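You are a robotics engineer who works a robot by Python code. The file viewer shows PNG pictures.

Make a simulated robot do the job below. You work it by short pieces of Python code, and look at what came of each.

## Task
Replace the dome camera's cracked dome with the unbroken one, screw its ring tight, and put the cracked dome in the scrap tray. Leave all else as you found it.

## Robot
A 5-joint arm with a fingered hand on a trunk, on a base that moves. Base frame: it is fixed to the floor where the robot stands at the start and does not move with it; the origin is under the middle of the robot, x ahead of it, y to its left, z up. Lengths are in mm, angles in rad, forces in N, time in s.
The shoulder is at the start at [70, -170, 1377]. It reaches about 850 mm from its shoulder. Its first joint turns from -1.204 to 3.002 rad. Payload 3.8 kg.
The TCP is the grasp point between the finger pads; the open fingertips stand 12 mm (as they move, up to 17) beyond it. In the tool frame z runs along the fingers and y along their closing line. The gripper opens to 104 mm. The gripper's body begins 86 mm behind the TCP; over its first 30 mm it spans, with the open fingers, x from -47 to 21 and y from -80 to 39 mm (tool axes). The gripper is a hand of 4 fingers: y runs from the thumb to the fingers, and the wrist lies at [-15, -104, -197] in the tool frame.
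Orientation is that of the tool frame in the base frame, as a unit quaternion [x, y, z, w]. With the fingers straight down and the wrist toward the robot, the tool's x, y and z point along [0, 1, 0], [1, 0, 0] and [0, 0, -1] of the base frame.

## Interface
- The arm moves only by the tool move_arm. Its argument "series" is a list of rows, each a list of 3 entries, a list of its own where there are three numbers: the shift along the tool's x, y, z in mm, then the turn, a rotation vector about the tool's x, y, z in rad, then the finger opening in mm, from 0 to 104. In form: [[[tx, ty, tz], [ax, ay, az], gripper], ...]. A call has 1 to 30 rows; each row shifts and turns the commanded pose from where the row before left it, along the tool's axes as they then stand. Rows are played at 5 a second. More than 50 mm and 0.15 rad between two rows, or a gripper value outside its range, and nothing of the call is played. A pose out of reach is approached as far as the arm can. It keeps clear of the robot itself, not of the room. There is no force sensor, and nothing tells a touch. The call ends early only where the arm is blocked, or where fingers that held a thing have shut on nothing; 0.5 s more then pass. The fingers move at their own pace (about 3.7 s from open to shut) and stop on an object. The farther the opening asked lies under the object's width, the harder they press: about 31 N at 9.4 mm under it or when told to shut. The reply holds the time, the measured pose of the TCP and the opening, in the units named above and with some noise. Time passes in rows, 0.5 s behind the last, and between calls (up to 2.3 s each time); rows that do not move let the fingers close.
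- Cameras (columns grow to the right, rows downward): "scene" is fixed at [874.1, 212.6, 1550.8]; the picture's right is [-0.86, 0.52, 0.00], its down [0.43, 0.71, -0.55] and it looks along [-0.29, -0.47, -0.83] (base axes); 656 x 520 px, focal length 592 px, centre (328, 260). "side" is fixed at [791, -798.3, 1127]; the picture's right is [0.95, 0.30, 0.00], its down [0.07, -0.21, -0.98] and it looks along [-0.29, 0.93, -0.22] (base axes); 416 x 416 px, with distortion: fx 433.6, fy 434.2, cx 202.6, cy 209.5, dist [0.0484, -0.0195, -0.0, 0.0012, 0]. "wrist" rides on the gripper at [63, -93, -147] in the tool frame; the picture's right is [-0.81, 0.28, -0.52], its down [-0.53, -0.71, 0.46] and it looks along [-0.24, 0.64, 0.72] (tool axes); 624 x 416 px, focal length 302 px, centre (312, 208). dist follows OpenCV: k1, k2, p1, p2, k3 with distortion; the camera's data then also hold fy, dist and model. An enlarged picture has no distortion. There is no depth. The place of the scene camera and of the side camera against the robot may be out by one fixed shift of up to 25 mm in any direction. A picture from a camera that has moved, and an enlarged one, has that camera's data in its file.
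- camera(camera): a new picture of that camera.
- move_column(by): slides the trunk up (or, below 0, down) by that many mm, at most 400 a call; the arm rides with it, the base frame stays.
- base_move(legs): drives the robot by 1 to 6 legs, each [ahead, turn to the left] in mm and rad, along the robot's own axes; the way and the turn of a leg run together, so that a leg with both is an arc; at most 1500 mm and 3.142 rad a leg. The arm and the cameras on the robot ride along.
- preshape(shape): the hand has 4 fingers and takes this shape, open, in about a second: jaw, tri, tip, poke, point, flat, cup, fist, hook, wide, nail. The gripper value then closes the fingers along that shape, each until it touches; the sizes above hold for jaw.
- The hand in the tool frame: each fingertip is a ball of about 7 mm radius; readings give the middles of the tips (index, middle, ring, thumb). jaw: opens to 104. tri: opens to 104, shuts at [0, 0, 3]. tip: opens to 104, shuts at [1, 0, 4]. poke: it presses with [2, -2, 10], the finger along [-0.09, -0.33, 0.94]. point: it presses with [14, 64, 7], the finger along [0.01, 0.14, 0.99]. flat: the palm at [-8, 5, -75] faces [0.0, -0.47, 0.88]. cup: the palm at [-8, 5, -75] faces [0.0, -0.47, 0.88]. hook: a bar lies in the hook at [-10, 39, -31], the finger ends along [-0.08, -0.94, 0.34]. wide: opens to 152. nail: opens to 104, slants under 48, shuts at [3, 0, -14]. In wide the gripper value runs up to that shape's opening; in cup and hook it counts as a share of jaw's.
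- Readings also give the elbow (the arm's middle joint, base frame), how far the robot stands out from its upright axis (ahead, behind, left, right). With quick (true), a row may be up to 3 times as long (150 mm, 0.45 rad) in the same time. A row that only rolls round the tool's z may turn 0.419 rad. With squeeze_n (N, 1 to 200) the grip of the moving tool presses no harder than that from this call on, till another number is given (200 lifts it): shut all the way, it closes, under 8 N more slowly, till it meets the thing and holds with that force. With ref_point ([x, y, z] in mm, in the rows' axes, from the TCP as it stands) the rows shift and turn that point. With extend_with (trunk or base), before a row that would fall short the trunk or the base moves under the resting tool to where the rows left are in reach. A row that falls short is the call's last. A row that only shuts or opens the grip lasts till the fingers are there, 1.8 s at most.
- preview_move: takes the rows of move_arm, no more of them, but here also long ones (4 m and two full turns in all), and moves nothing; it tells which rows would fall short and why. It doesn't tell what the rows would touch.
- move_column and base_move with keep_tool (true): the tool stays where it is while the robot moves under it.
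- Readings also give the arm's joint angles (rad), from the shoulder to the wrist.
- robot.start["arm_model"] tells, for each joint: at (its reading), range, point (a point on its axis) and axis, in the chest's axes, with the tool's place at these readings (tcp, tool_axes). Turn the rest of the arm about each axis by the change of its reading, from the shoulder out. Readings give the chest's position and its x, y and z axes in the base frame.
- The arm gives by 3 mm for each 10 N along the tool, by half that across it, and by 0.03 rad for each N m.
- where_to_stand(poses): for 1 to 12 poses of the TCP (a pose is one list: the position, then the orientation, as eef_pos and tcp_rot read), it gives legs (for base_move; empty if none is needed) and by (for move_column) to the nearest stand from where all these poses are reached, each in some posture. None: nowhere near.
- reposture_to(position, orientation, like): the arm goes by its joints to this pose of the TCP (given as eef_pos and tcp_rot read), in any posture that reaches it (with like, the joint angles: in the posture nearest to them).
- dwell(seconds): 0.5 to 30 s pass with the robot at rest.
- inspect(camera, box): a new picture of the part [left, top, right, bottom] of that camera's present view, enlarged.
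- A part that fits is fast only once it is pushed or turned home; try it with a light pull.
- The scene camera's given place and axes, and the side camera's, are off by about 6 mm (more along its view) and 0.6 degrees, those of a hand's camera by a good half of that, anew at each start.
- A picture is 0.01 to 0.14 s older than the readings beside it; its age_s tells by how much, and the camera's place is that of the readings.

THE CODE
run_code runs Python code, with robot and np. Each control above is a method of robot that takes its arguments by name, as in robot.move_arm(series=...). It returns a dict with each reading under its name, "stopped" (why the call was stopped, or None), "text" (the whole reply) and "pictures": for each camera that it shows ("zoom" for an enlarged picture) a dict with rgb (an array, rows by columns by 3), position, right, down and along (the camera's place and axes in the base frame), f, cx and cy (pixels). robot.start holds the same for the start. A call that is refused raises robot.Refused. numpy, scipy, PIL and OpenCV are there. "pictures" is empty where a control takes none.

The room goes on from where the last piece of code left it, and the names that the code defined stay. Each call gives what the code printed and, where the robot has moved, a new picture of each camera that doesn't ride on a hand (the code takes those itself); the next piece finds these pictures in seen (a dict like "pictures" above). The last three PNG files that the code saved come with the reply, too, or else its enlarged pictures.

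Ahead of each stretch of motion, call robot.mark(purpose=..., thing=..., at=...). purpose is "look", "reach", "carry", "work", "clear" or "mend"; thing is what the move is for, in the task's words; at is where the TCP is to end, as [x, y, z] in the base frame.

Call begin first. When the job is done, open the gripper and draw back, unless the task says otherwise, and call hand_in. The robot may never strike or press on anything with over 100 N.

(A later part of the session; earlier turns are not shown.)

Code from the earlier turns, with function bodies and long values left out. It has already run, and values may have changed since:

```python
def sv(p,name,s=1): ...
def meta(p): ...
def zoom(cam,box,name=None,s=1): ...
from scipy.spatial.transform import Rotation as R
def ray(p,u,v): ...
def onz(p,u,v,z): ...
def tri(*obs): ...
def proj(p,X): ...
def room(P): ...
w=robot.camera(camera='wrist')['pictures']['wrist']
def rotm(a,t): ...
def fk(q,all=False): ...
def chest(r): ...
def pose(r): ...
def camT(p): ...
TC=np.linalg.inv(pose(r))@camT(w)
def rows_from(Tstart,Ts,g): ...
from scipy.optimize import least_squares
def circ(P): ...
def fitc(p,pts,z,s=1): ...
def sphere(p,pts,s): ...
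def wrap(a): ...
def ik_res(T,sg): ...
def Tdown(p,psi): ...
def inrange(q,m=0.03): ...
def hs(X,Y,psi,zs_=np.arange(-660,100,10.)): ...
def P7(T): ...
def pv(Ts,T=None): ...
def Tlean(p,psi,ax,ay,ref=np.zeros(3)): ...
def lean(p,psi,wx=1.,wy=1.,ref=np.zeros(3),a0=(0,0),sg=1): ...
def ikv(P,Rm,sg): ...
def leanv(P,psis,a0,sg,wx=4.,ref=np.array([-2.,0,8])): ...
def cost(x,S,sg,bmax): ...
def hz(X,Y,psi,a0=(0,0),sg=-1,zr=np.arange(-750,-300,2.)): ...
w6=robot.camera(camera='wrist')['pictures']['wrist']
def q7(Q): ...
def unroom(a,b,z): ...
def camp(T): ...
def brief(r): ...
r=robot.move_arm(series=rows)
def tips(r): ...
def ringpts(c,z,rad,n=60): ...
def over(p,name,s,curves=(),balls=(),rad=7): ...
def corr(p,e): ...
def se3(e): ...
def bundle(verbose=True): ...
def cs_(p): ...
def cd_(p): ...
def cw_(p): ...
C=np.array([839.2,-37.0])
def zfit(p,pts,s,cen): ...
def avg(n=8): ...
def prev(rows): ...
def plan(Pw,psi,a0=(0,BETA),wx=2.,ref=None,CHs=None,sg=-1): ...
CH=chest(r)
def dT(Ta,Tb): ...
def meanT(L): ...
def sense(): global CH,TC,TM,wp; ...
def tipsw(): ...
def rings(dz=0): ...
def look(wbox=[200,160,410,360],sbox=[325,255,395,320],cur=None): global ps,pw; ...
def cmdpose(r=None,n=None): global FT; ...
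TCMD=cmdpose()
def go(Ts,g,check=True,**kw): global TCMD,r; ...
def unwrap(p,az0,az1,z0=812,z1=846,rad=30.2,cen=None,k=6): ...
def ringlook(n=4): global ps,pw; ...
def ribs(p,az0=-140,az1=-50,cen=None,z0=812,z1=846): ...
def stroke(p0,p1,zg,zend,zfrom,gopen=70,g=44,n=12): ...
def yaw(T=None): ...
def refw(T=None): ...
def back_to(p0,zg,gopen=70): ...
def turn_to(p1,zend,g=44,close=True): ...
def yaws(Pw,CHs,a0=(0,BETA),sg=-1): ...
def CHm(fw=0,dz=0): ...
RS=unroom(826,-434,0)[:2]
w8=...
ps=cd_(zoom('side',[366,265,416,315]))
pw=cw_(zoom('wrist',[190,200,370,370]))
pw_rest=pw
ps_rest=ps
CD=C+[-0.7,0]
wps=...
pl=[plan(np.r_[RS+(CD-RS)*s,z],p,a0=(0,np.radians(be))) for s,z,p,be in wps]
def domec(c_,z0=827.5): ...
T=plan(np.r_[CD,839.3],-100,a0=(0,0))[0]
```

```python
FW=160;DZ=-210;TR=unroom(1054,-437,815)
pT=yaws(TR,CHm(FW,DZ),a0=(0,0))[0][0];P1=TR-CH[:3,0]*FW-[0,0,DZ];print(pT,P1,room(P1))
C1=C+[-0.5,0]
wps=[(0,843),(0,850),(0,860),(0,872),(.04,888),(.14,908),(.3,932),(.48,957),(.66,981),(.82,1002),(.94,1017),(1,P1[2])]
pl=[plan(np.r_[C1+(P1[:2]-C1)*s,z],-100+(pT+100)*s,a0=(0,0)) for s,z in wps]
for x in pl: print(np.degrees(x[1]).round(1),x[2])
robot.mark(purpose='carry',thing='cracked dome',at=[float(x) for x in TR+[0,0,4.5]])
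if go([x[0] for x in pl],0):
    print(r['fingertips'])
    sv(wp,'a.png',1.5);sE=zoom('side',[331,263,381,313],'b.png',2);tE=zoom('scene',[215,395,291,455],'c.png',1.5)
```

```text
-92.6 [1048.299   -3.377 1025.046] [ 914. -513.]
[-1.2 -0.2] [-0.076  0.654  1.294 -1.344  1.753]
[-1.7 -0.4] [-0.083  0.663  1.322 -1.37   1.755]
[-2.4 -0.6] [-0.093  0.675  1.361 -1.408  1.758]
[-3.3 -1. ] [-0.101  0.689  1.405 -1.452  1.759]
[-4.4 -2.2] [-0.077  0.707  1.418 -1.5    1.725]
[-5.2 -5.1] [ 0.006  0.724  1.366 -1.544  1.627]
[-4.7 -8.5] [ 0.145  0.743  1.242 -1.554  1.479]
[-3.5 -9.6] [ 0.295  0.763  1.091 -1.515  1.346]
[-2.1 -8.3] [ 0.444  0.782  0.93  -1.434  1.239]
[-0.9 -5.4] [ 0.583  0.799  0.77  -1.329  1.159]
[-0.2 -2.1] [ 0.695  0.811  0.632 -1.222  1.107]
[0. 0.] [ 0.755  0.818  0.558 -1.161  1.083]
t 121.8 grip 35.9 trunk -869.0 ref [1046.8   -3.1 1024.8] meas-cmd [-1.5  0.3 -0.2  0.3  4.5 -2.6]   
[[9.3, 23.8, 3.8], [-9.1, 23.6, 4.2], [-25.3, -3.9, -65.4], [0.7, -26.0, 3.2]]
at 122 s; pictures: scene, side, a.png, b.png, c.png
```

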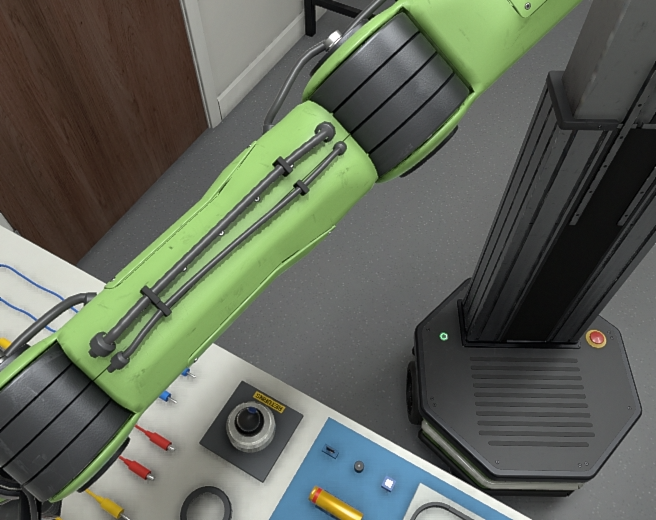

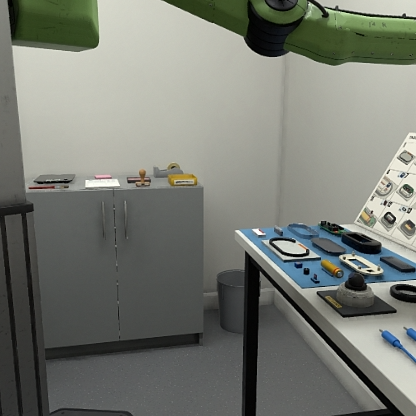

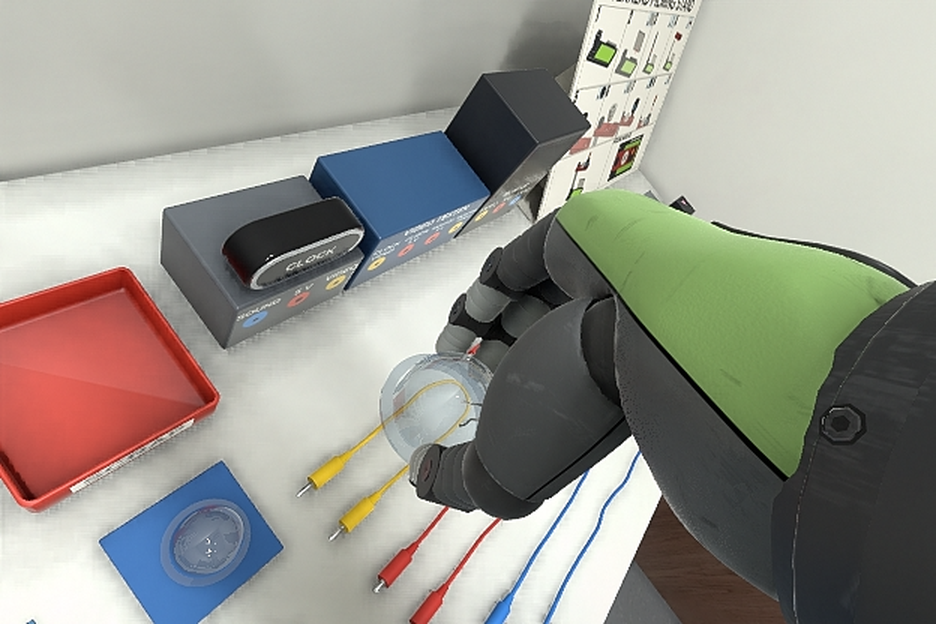

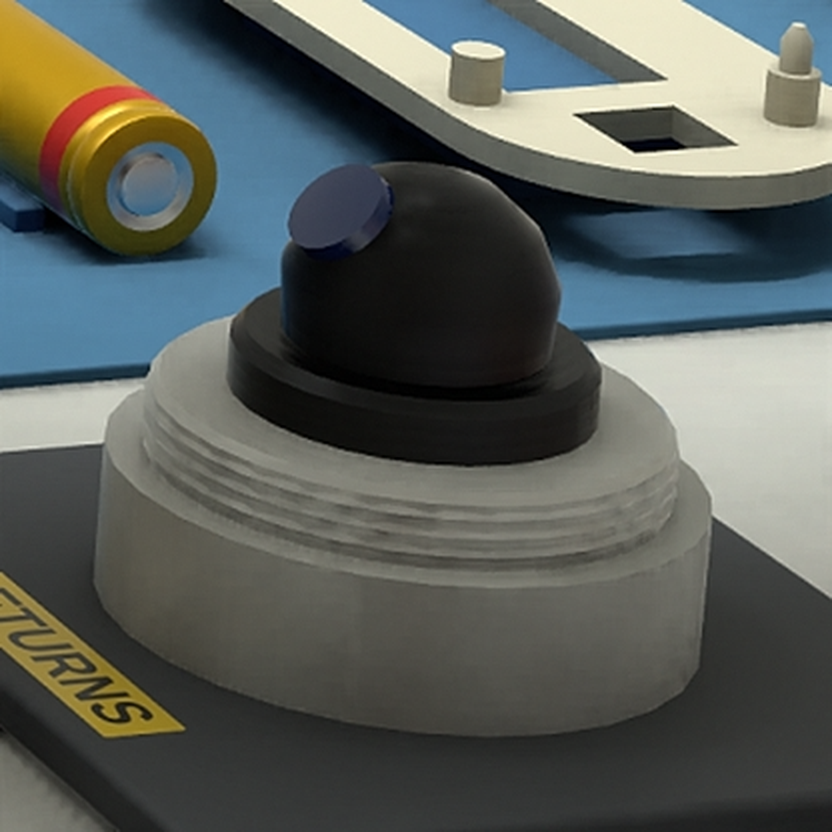

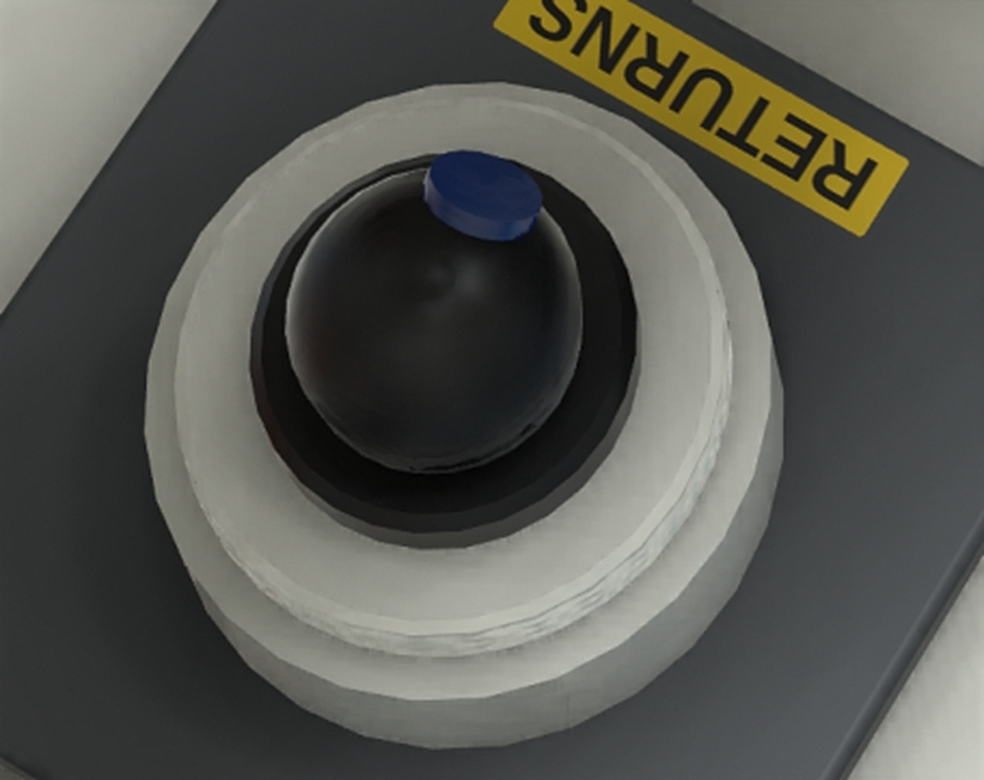

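```python
w9=wp;n9=zoom('wrist',[55,300,205,416],'a.png',1.5);h9=zoom('wrist',[230,215,380,325],'b.png',1.5);TM9=TM.copy()
print('poster bottom-left',room(onz(cw_(w6),293/1.5,378/1.5,799)),'bottom-right',room(onz(cw_(w8),280/1.5,37/1.5,799)))
X,e=tri((cw_(w6),457/1.5,222/1.5),(cw_(w),817/1.5,152/1.5));print('poster top-left',room(X),X[2],e)
for uv in [(128,268),(219,398),(27,508)]: print(room(onz(cw_(w9),uv[0]/1.5,uv[1]/1.5,829)))
rE=cs_(zoom('scene',[168,470,244,520],'c.png',1.5))
```

```text
poster bottom-left [1008.   52.] bottom-right [1009. -365.]
poster top-left [1156.   53.] 1064.1657142513634 [0.2, 0.2]
[1117. -496.]
[1002. -495.]
[1001. -388.]
at 122 s; pictures: a.png, b.png, c.png
```

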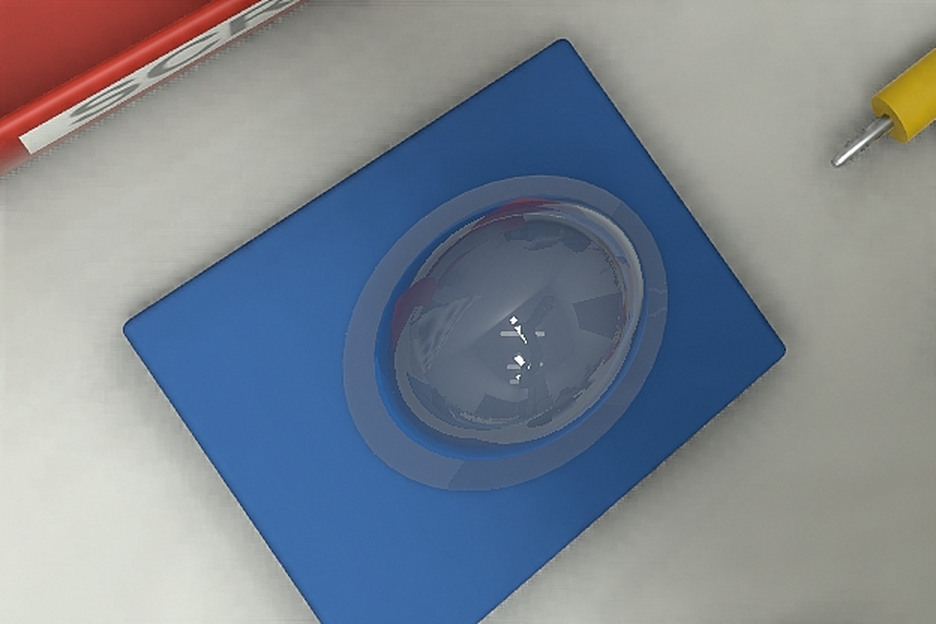

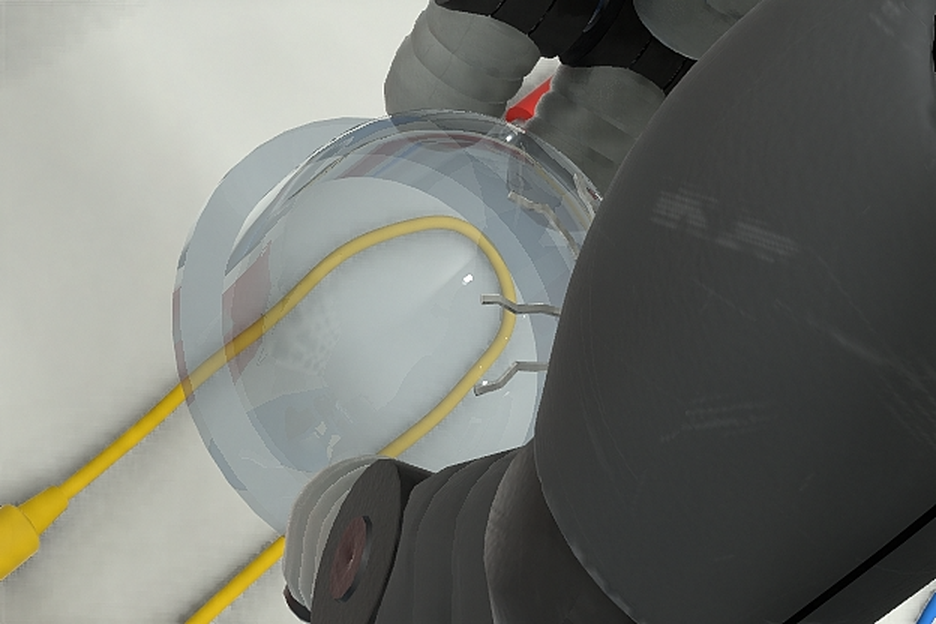

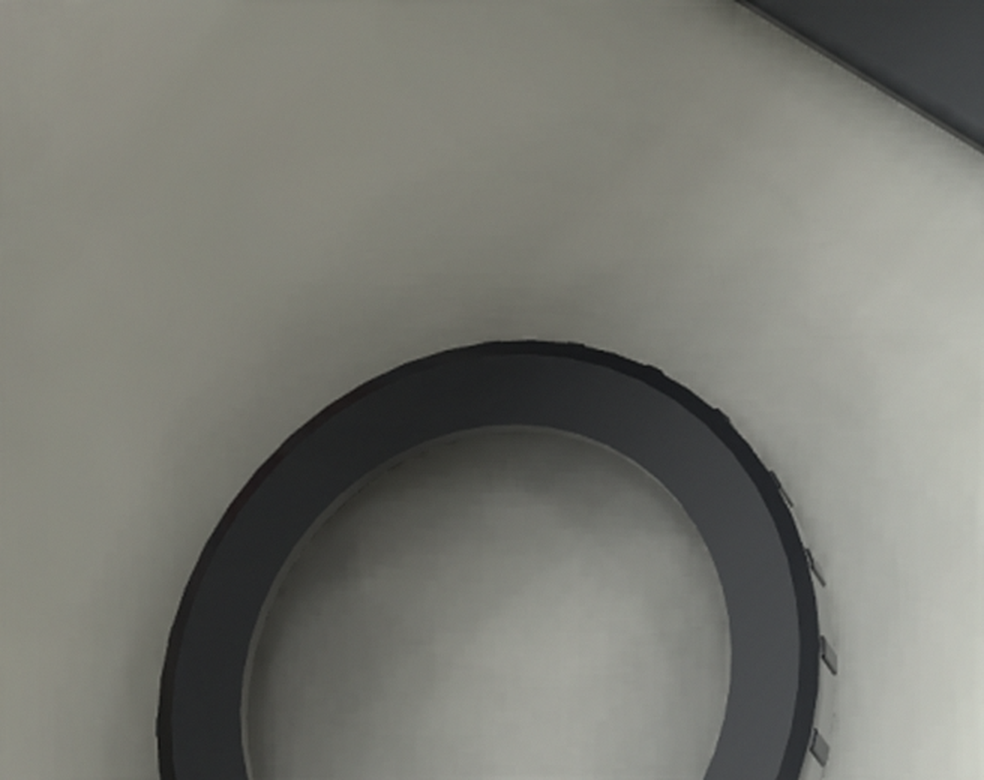

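```python
CH0=CH.copy()
fl9=[(344,370),(380,268),(460,197),(545,175),(635,207),(668,290),(630,395),(550,468),(470,490),(380,455)]
print('new dome',fitc(cw_(n9),fl9,805.5,1.5))
print('ring',fitc(rE,[(241,710),(290,545),(400,450),(515,425),(650,475),(731,650),(705,775)],810.6,1.5))
TR=unroom(1040,-435,815)
robot.mark(purpose='carry',thing='cracked dome',at=[float(x) for x in TR+[0,0,4.5]])
r=robot.base_move(legs=[[140,0]]);brief(r);sense();CH=chest(r);TCMD=cmdpose();print(dT(TCMD,TM),room(refw()),refw())
o=yaws(TR+[0,0,210],CH,a0=(0,0));print(o)
pT=o[0][0];p0=yaw();P0=refw()
pl=[plan(P0+(TR+[0,0,210]-P0)*s,p0+(pT-p0)*s,a0=(0,0))[0] for s in (.5,1)]
cp=(pl[-1]@TC)[:3,3];print('wrist cam',room(cp),cp[2]-210,'poster a',1008+.558*(cp[2]-210-799))
if not r['stopped'] and go(pl,0):
    r=robot.move_column(by=-170);brief(r);sense();print(refw(TM),room(refw(TM)));sv(wp,'a.png',1.5)
```

```text
new dome (array([1027.806,   61.967]), np.float64(25.56), np.float64(0.38))
ring (array([930.546,  24.496]), np.float64(21.98), np.float64(0.15))
time: 123.7
eef_pos: [1120.6, 115.6, 1029.0]
tcp_rot: [0.887, 0.462, 0.0, -0.003]
grip_width: 36.0
fingertips: [[8.9, 24.8, 4.2], [-9.1, 23.6, 4.2], [-25.3, -3.9, -65.4], [1.3, -25.6, 3.4]]
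joint angles: [0.754, 0.815, 0.0, 0.559, 0.0, -1.164, 1.086]
trunk travel left (down, up): [-870.0, 70.0]
chest position: [271.1, 92.8, 1416.4] | stopped None
[-1.4  0.1  0.5  0.1  0.  -0.5] [1035. -446.] [1121.818  114.823 1024.244]
[(-90.8, [0.75, 0.8, 0.59, -1.17, 1.07])]
wrist cam [1052. -323.] 966.1327601874939 poster a 1101.2600801846215
t 125.0 grip 35.9 trunk -870.0 ref [1121.6  128.3 1024.9] meas-cmd [ 1.1  1.5 -0.1  1.1  3.1 -0.7]   
time: 127.5
eef_pos: [1121.0, 126.8, 861.4]
tcp_rot: [0.88, 0.476, -0.001, 0.0]
grip_width: 35.9
fingertips: [[9.4, 23.4, 3.8], [-9.1, 23.6, 4.2], [-25.3, -3.9, -65.4], [1.3, -25.6, 3.4]]
joint angles: [0.752, 0.805, 0.0, 0.588, 0.0, -1.175, 1.068]
trunk travel left (down, up): [-700.0, 240.0]
chest position: [270.7, 93.4, 1247.9] | stopped None
[1121.469  126.564  857.59 ] [1041. -436.]
at 127 s; pictures: scene, side, a.png
```

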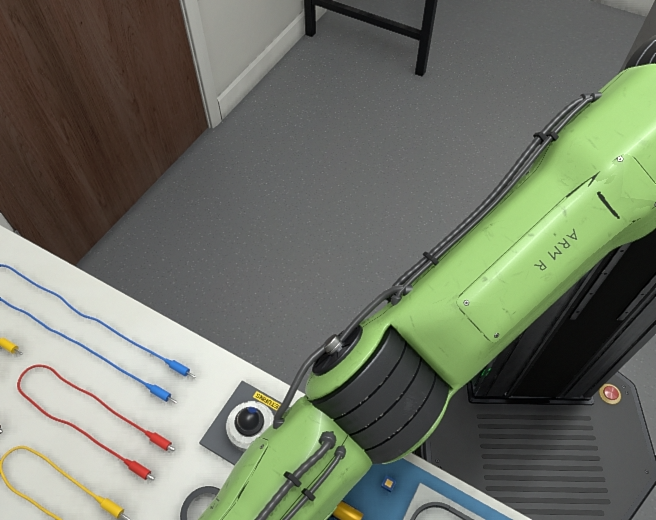

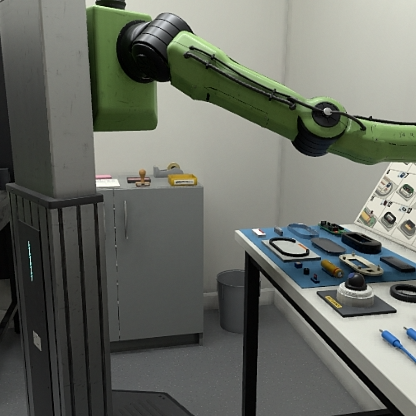

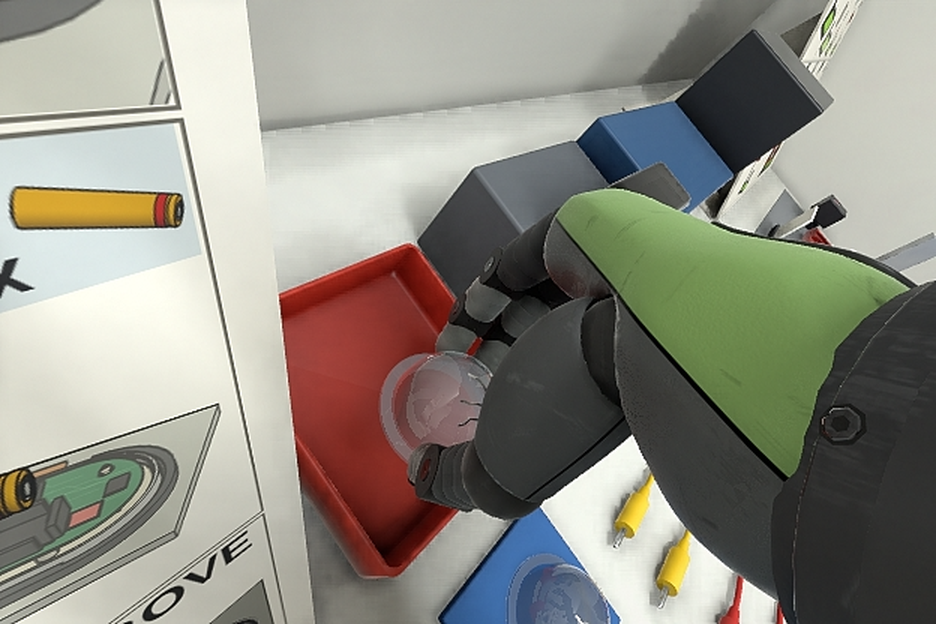

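```python
ck=[room(onz(cw_(wp),u/1.5,v/1.5,829)) for u,v in [(413,243),(392,577)]];print(ck)
assert np.abs(ck[0]-[1117,-496]).max()<6 and np.abs(ck[1]-[1001,-388]).max()<6
r=robot.move_column(by=-42);brief(r);sense();CH=chest(r);TCMD=cmdpose();print(refw(TM),refw());sv(wp,'a.png',1.5)
if not r['stopped']:
    P0=refw();p0=yaw()
    pl=[plan(P0+[0,0,dz],yaws(P0+[0,0,dz],CH,a0=(0,0))[0][0],a0=(0,0))[0] for dz in (8,22,40,55)]
    robot.mark(purpose='clear',thing='cracked dome',at=[float(x) for x in pl[-1][:3,3]])
    go([TCMD]+pl,50);sv(wp,'b.png',1.5);zoom('wrist',[170,150,380,400],'c.png',1.5)
```

```text
[array([1120., -498.]), array([1002., -390.])]
time: 128.6
eef_pos: [1120.8, 128.6, 819.1]
tcp_rot: [0.879, 0.476, 0.0, 0.0]
grip_width: 35.9
fingertips: [[9.4, 23.4, 3.8], [-9.1, 23.6, 4.2], [-25.3, -3.9, -65.4], [1.3, -25.6, 3.4]]
joint angles: [0.752, 0.805, 0.0, 0.59, 0.0, -1.175, 1.068]
trunk travel left (down, up): [-658.0, 282.0]
chest position: [270.4, 93.8, 1204.5] | stopped None
[1120.421  127.94   813.501] [1120.206  127.602  813.031]
t 131.0 grip 49.7 trunk -658.0 ref [1121.2  125.7  868.7] meas-cmd [ 1.  -1.9  0.6 -0.7  1.4 -4. ]
at 131 s; pictures: scene, side, a.png, b.png, c.png
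```

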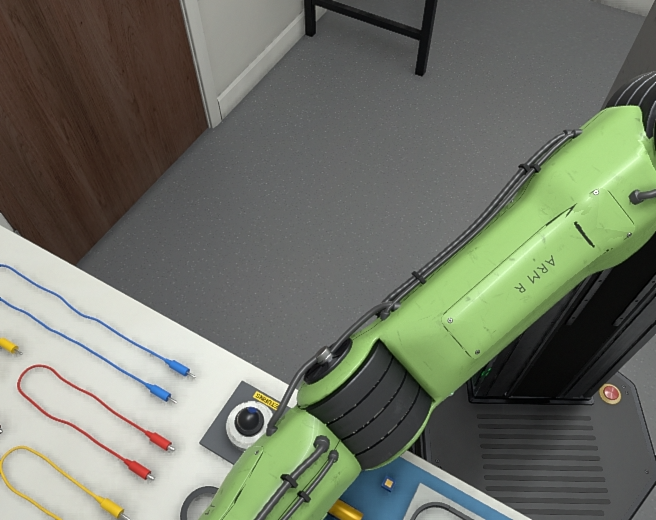

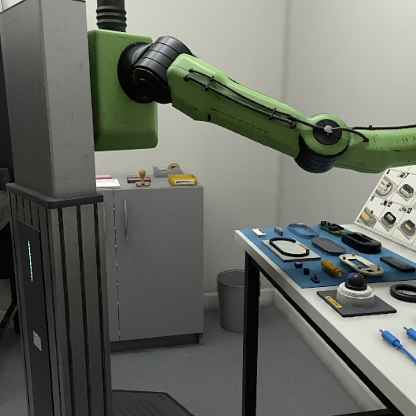

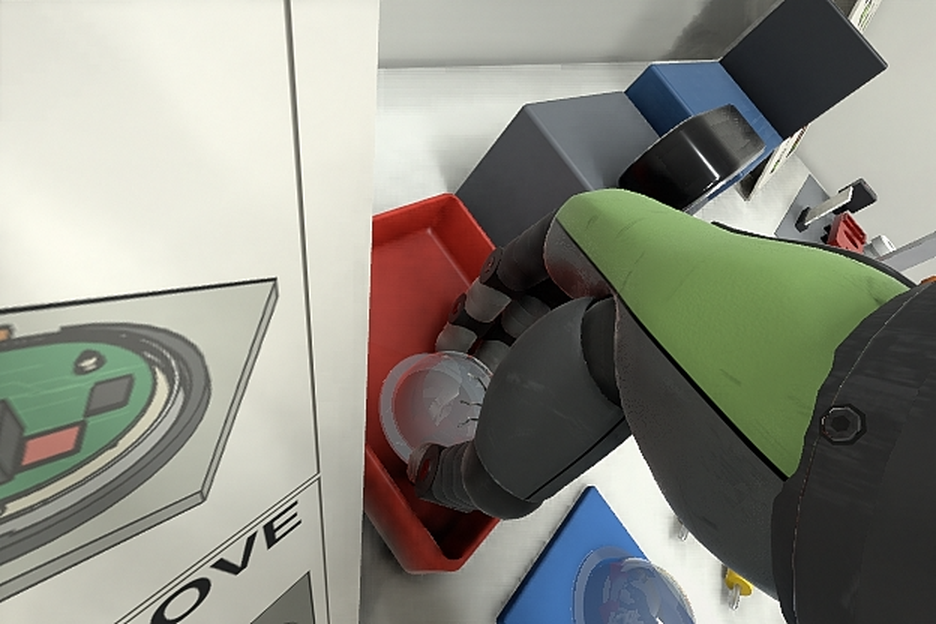

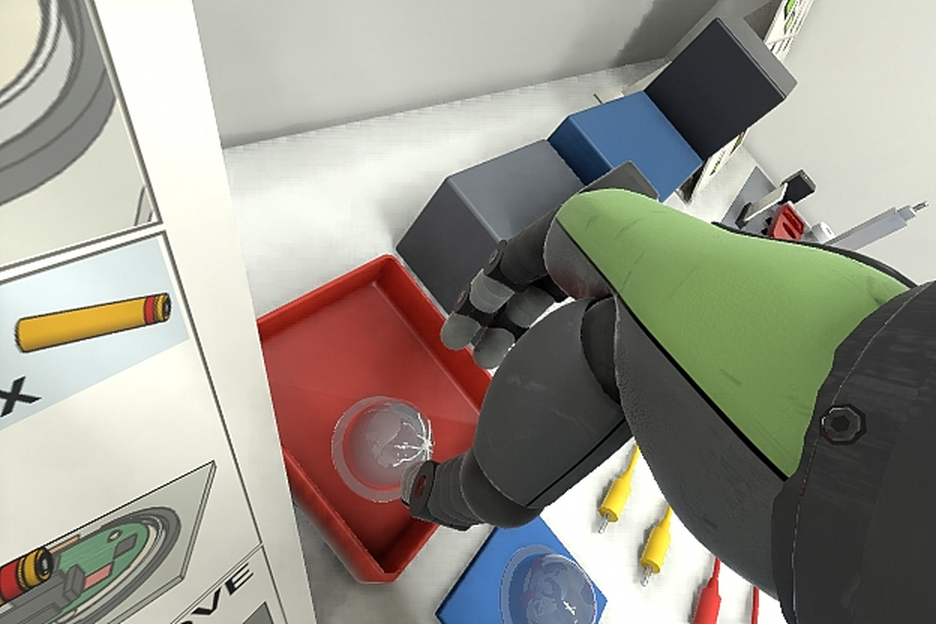

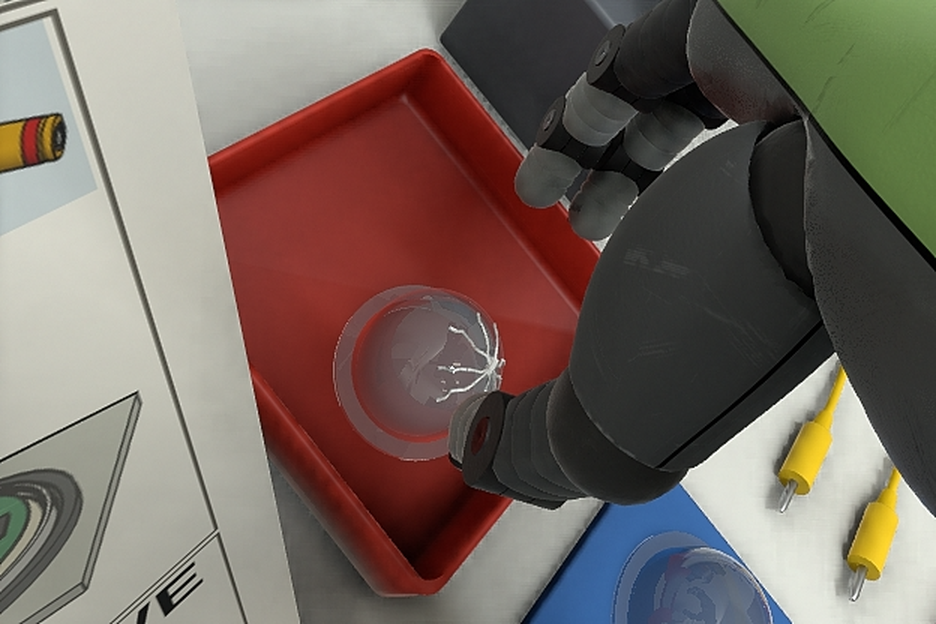

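```python
ND=np.array([1029.3,62.0])
robot.mark(purpose='reach',thing='unbroken dome',at=[1029,62,820])
r=robot.base_move(legs=[[-139,0]]);brief(r);sense();CH=chest(r);TCMD=cmdpose();print(dT(TCMD,TM),room(refw()),refw(),dT(CH0,CH))
def lvl(P,a0=(0,0),near=None):
    o=[x[0] for x in yaws(P,CH,a0=a0)];near=yaw() if near is None else near
    return plan(P,min(o,key=lambda p:abs(p-near)),a0=a0)[0]
P0=refw()
pl=[lvl(np.r_[P0[:2]+(ND-P0[:2])*s,z]) for s,z in [(.2,867),(.5,864),(.8,858),(.97,851),(1,845)]]
if not r['stopped'] and go(pl,58):
    pw=cw_(zoom('wrist',[215,225,350,345]));over(pw,'a.png',1.5,[ringpts(ND,805,25.8)]);sv(wp,'b.png',1.5)
```

```text
time: 132.4
eef_pos: [1047.8, 11.6, 871.5]
tcp_rot: [0.896, 0.445, -0.001, -0.001]
grip_width: 49.7
fingertips: [[9.0, 31.1, 4.7], [-8.4, 32.4, 4.6], [-25.5, -8.0, -56.4], [-0.4, -33.0, 3.5]]
joint angles: [0.778, 0.843, 0.0, 0.723, 0.0, -1.365, 1.087]
trunk travel left (down, up): [-657.0, 283.0]
chest position: [199.1, -20.9, 1203.2] | stopped None
[ 1.8  0.9 -1.  -3.6  0.1  0. ] [ 919. -501.] [1047.026   10.296  868.295] [   2.2    2.7 -214.4   -1.6    1.4    0.5]
t 134.0 grip 55.9 trunk -657.0 ref [1029.5   60.3  846.6] meas-cmd [ 0.2 -1.6  1.6  5.3 -0.4  1.8] CMD CHECK [ 0.1 -0.1 -0.1  0.3 -0.3  0.1]
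at 134 s; pictures: scene, side, a.png, b.png
```

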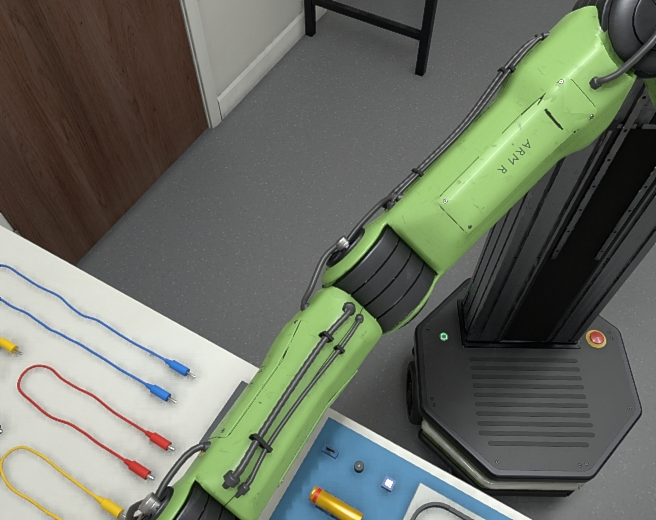

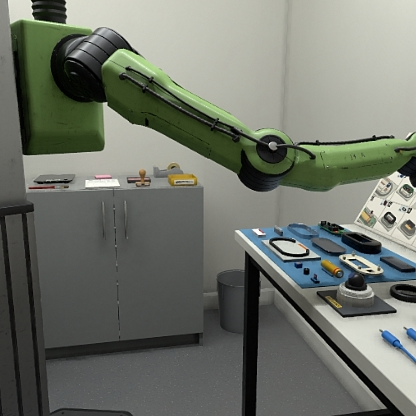

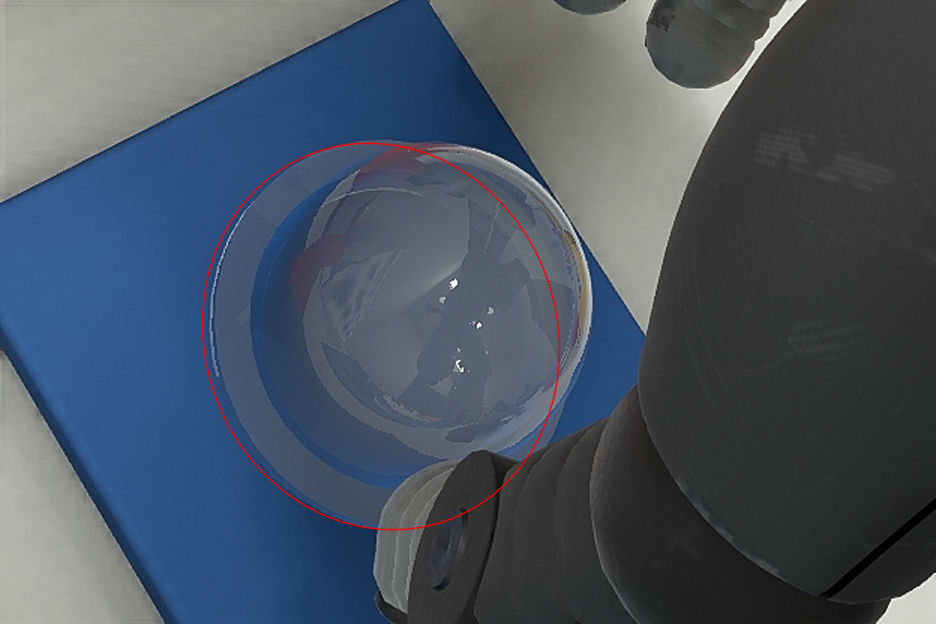

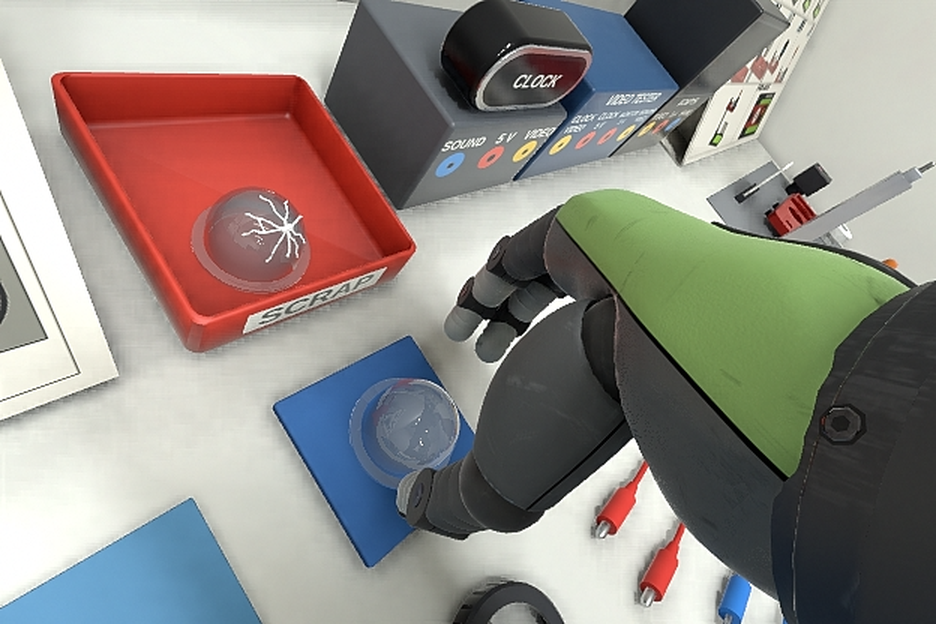

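```python
print(fitc(pw,[(211,310),(240,213),(300,157),(370,139),(225,410),(275,485),(350,526),(553,440),(564,400)],805,1.5))
ND=np.array([1029.3,61.5])
pl=[lvl(np.r_[ND,z]) for z in (836,826,819,815.3)]
go(pl,56);pa=cw_(zoom('wrist',[230,215,380,325]));over(pa,'a.png',1.5,[ringpts(ND,805,25.8)],tipsw()[[0,1,3]])
go([TCMD],0,squeeze_n=8);print(r['fingertips'])
pb=cw_(zoom('wrist',[230,215,380,325]));over(pb,'b.png',1.5,[ringpts(ND,805,25.8)]);sv(h9,'c.png',1.5)
```

```text
(array([1029.178,   60.627]), np.float64(26.47), np.float64(0.21))
t 135.3 grip 56.0 trunk -657.0 ref [1028.    60.3  816.4] meas-cmd [-1.3 -1.2  1.1  3.8  1.4  1.2]   
t 137.1 grip 36.1 trunk -657.0 ref [1028.2   60.2  816.9] meas-cmd [-1.1 -1.3  1.6  4.   0.3  0.9]   
[[9.4, 23.9, 4.3], [-9.6, 22.7, 4.7], [-25.1, -6.8, -60.8], [0.6, -26.9, 3.2]]
at 137 s; pictures: scene, side, a.png, b.png, c.png
```

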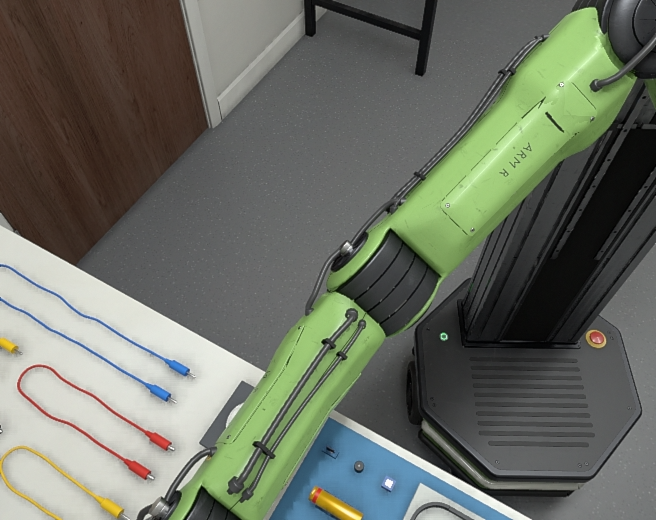

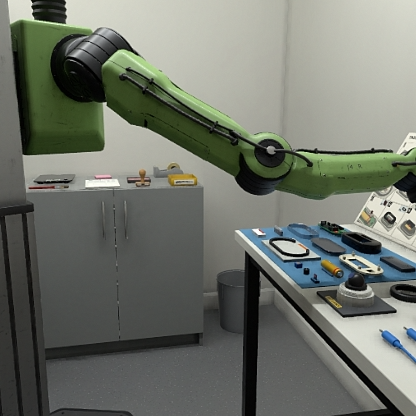

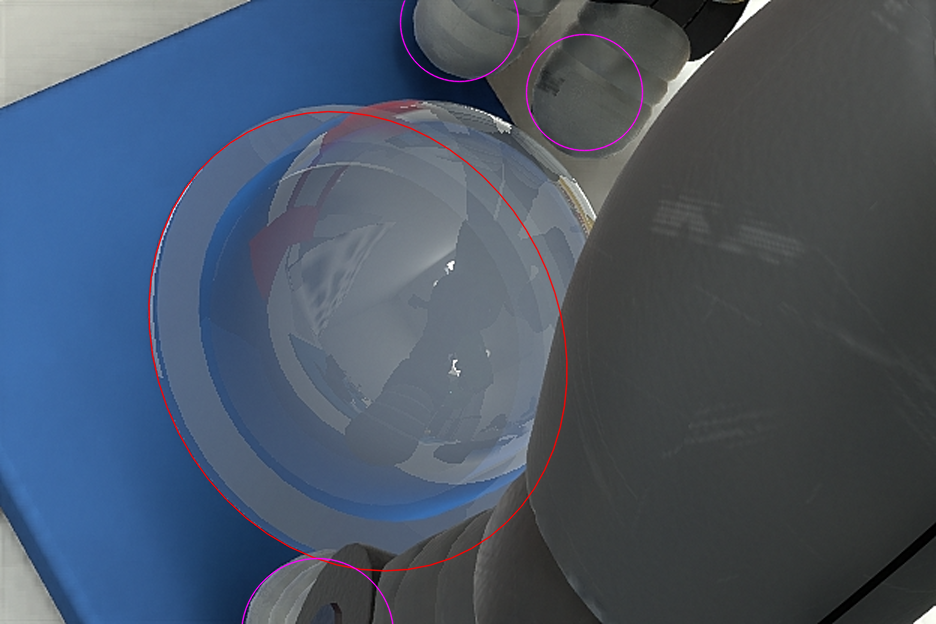

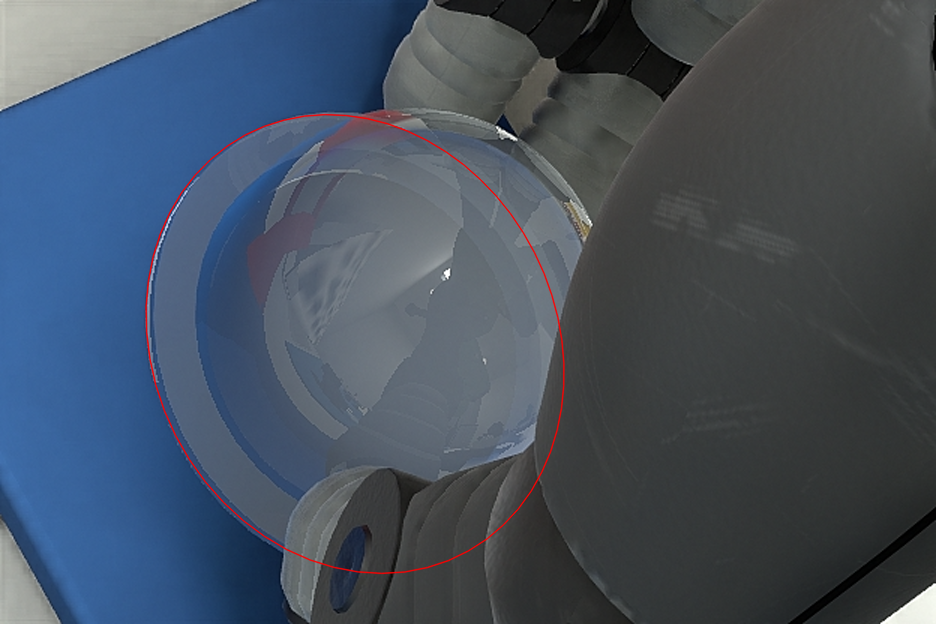

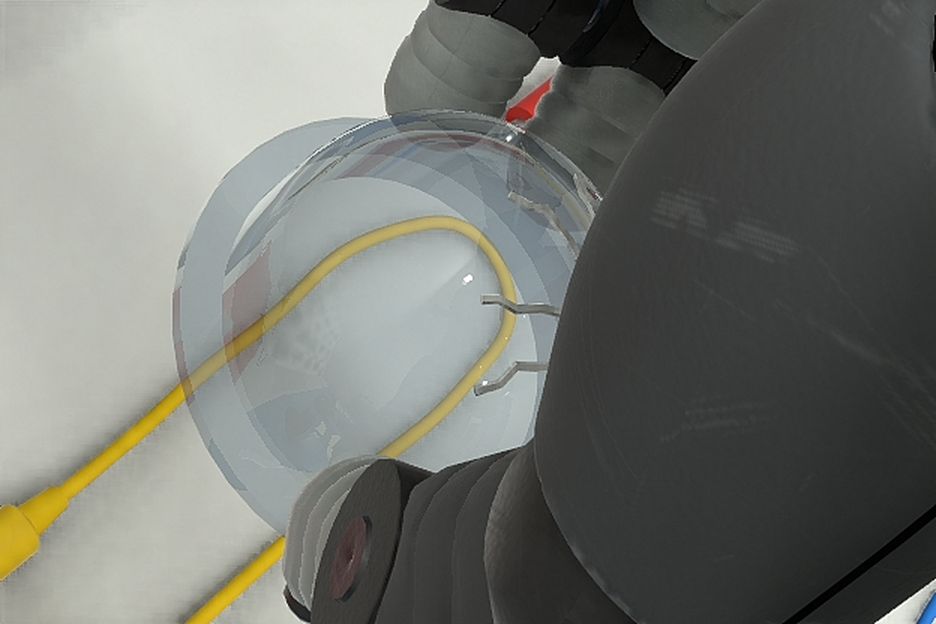

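```python
robot.mark(purpose='carry',thing='unbroken dome',at=[839,-37,845])
r=robot.move_column(by=219);brief(r);sense();CH=chest(r);TCMD=cmdpose();print(refw(TM),refw())
hb=cw_(zoom('wrist',[230,215,380,325],'c.png',1.5))
assert r['grip_width']>30 and not r['stopped']
P0=refw();p0=yaw()
wps=[(.06,1026),(.18,1010),(.34,988),(.52,963),(.7,938),(.86,914),(.96,894),(1,878),(1,868)]
pl=[plan(np.r_[P0[:2]+(C-P0[:2])*s,z],p0+(-97-p0)*s**2,a0=(0,0)) for s,z in wps]
for x in pl: print(np.degrees(x[1]).round(1),x[2])
go([x[0] for x in pl],0)
def look2(cur=()):
    global ps,pt
    ps=cd_(zoom('side',[331,258,381,308]));pt=cs_(zoom('scene',[215,392,291,452]));over(ps,'a.png',2.5,cur);over(pt,'b.png',1.5,cur)
look2()
```

```text
time: 140.3
eef_pos: [1027.5, 59.4, 1038.6]
tcp_rot: [0.858, 0.514, -0.002, -0.003]
grip_width: 35.4
fingertips: [[9.4, 23.9, 4.3], [-9.6, 22.7, 4.7], [-25.2, -3.4, -65.5], [0.6, -26.9, 3.2]]
joint angles: [0.7, 0.749, 0.0, 0.754, 0.0, -1.258, 1.059]
trunk travel left (down, up): [-876.0, 64.0]
chest position: [196.8, -23.2, 1423.7] | stopped None
[1028.174   60.345 1035.198] [1027.709   60.772 1034.841]
[-0.3 -1.6] [ 0.642  0.749  0.82  -1.295  1.076]
[-1.  -4.5] [ 0.535  0.748  0.935 -1.367  1.115]
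[-2.  -7.1] [ 0.399  0.746  1.07  -1.437  1.187]
[-3.2 -8.3] [ 0.253  0.741  1.2   -1.49   1.292]
[-4.2 -7.7] [ 0.111  0.735  1.315 -1.517  1.427]
[-4.8 -5.2] [-0.018  0.726  1.404 -1.507  1.578]
[-4.4 -2.6] [-0.097  0.713  1.437 -1.469  1.687]
[-3.5 -1.2] [-0.121  0.698  1.419 -1.422  1.728]
[-2.7 -0.9] [-0.114  0.686  1.383 -1.384  1.728]
t 142.6 grip 35.3 trunk -876.0 ref [837.5 -38.4 867.7] meas-cmd [-1.7 -1.4 -0.3 -0.5  2.1 -2.7]
at 143 s; pictures: scene, side, c.png, a.png, b.png
```

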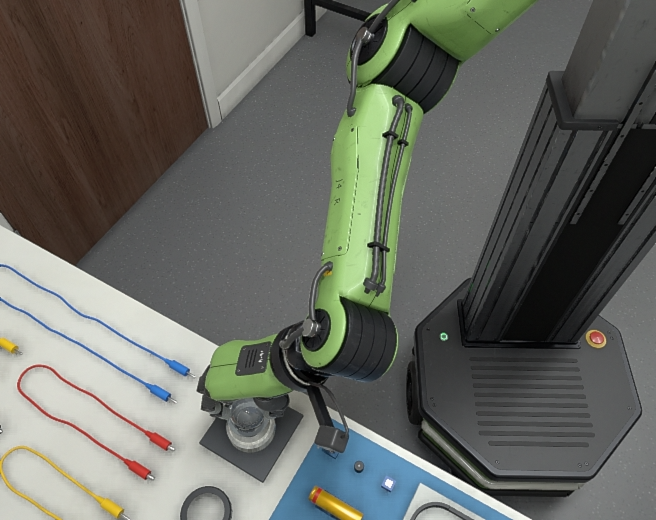

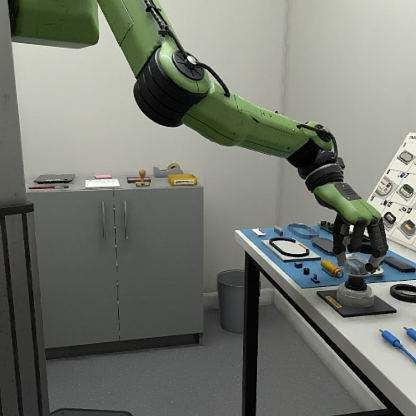

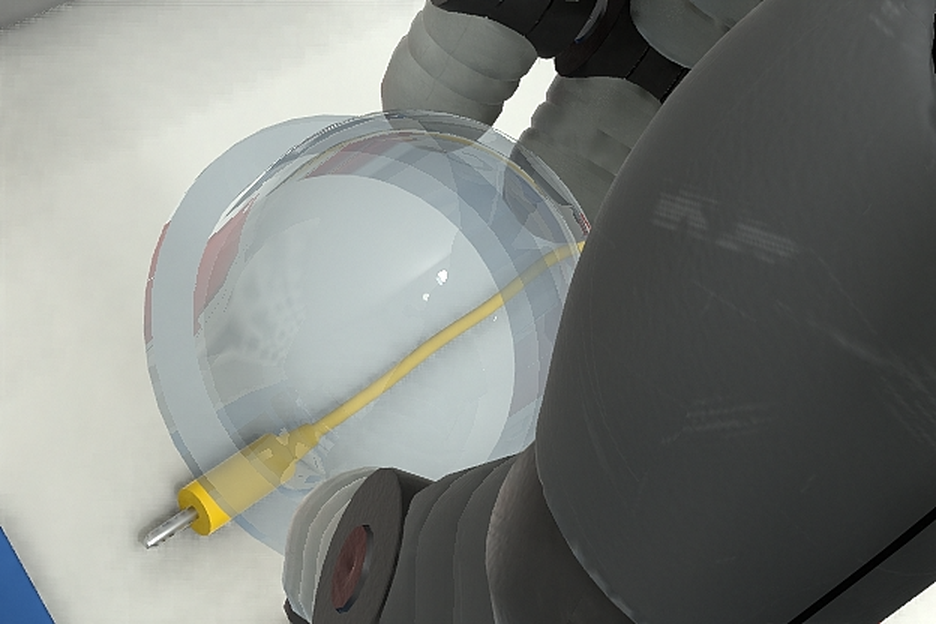

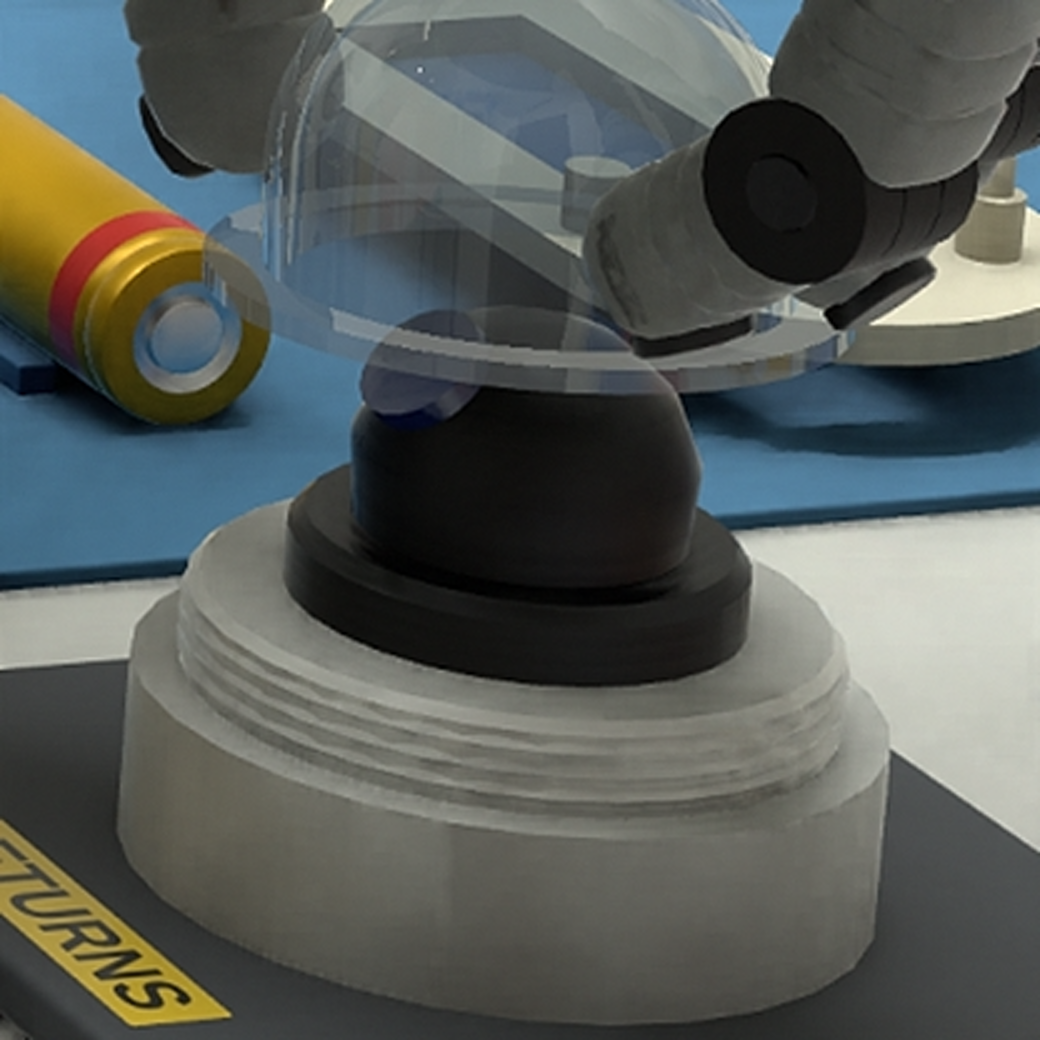

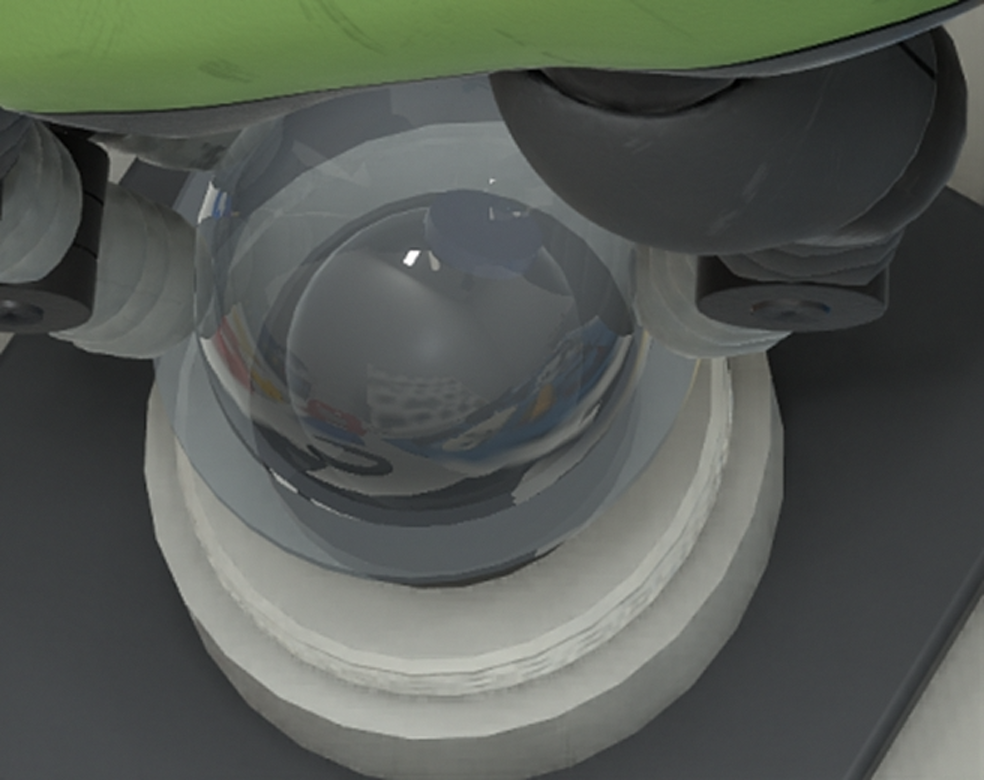

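```python
def fit3(obs,c0,rad0,fixr=False,tilt=True):
    t=np.linspace(0,2*np.pi,720)
    def f(x):
        Rm=R.from_rotvec([x[3]*tilt,x[4]*tilt,0]).as_matrix();P=x[:3]+(np.c_[np.cos(t),np.sin(t),0*t]*(rad0 if fixr else x[5]))@Rm.T;out=[]
        for p,pts,s in obs:
            uv=proj(p,P);k=((x[:3]-p['position'])@p['along'])/p['f']
            for q_ in np.array(pts)/s:
                i=min(np.linalg.norm(uv-q_,axis=1).argmin(),718);d=uv[i+1]-uv[i];e=q_-uv[i];out.append(k*(d[0]*e[1]-d[1]*e[0])/np.linalg.norm(d))
        return np.r_[out,x[3],x[4],(x[5]-rad0)*.01]
    o=least_squares(f,np.r_[c0,0,0,rad0],x_scale=[1,1,1,.03,.03,1]);print(o.x[:3].round(2),'tilt',np.degrees(o.x[3:5]).round(1),'r',o.x[5].round(2),'rms',o.fun.std().round(2));return o.x
fx=fit3([(ps,[(203,280),(245,322),(330,356),(430,379),(560,393),(700,393),(800,374),(852,345)],2.5),(pt,[(157,372),(185,455),(260,535),(340,573),(440,586),(540,560),(620,490),(675,410),(697,360)],1.5)],np.r_[C,855],25.8)
cx=fit3([(ps,[(284,578),(330,628),(430,667),(560,686),(680,676),(745,645)],2.5),(cs_(tE),[(640,340),(610,450),(520,532),(440,549),(340,520),(270,435)],1.5)],np.r_[C,828],18.3,tilt=False)
print('flange in commanded tool frame',(np.linalg.inv(TCMD)@np.r_[fx[:3],1])[:3],'measured',(np.linalg.inv(TM)@np.r_[fx[:3],1])[:3])
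nz=R.from_rotvec([fx[3],fx[4],0]).as_matrix()[:,2];print('axis in tool',np.degrees(TCMD[:3,:3].T@nz))
```

```text
[838.28 -36.69 854.23] tilt [-4.3 -1.6] r 25.25 rms 0.19
[839.15 -37.15 828.51] tilt [0. 0.] r 18.14 rms 0.16
flange in commanded tool frame [-0.125 -1.557 18.211] measured [ 2.019 -1.087 17.932]
axis in tool [  1.423  -1.197 -57.266]
at 143 s; pictures: none, as the robot has not moved
```

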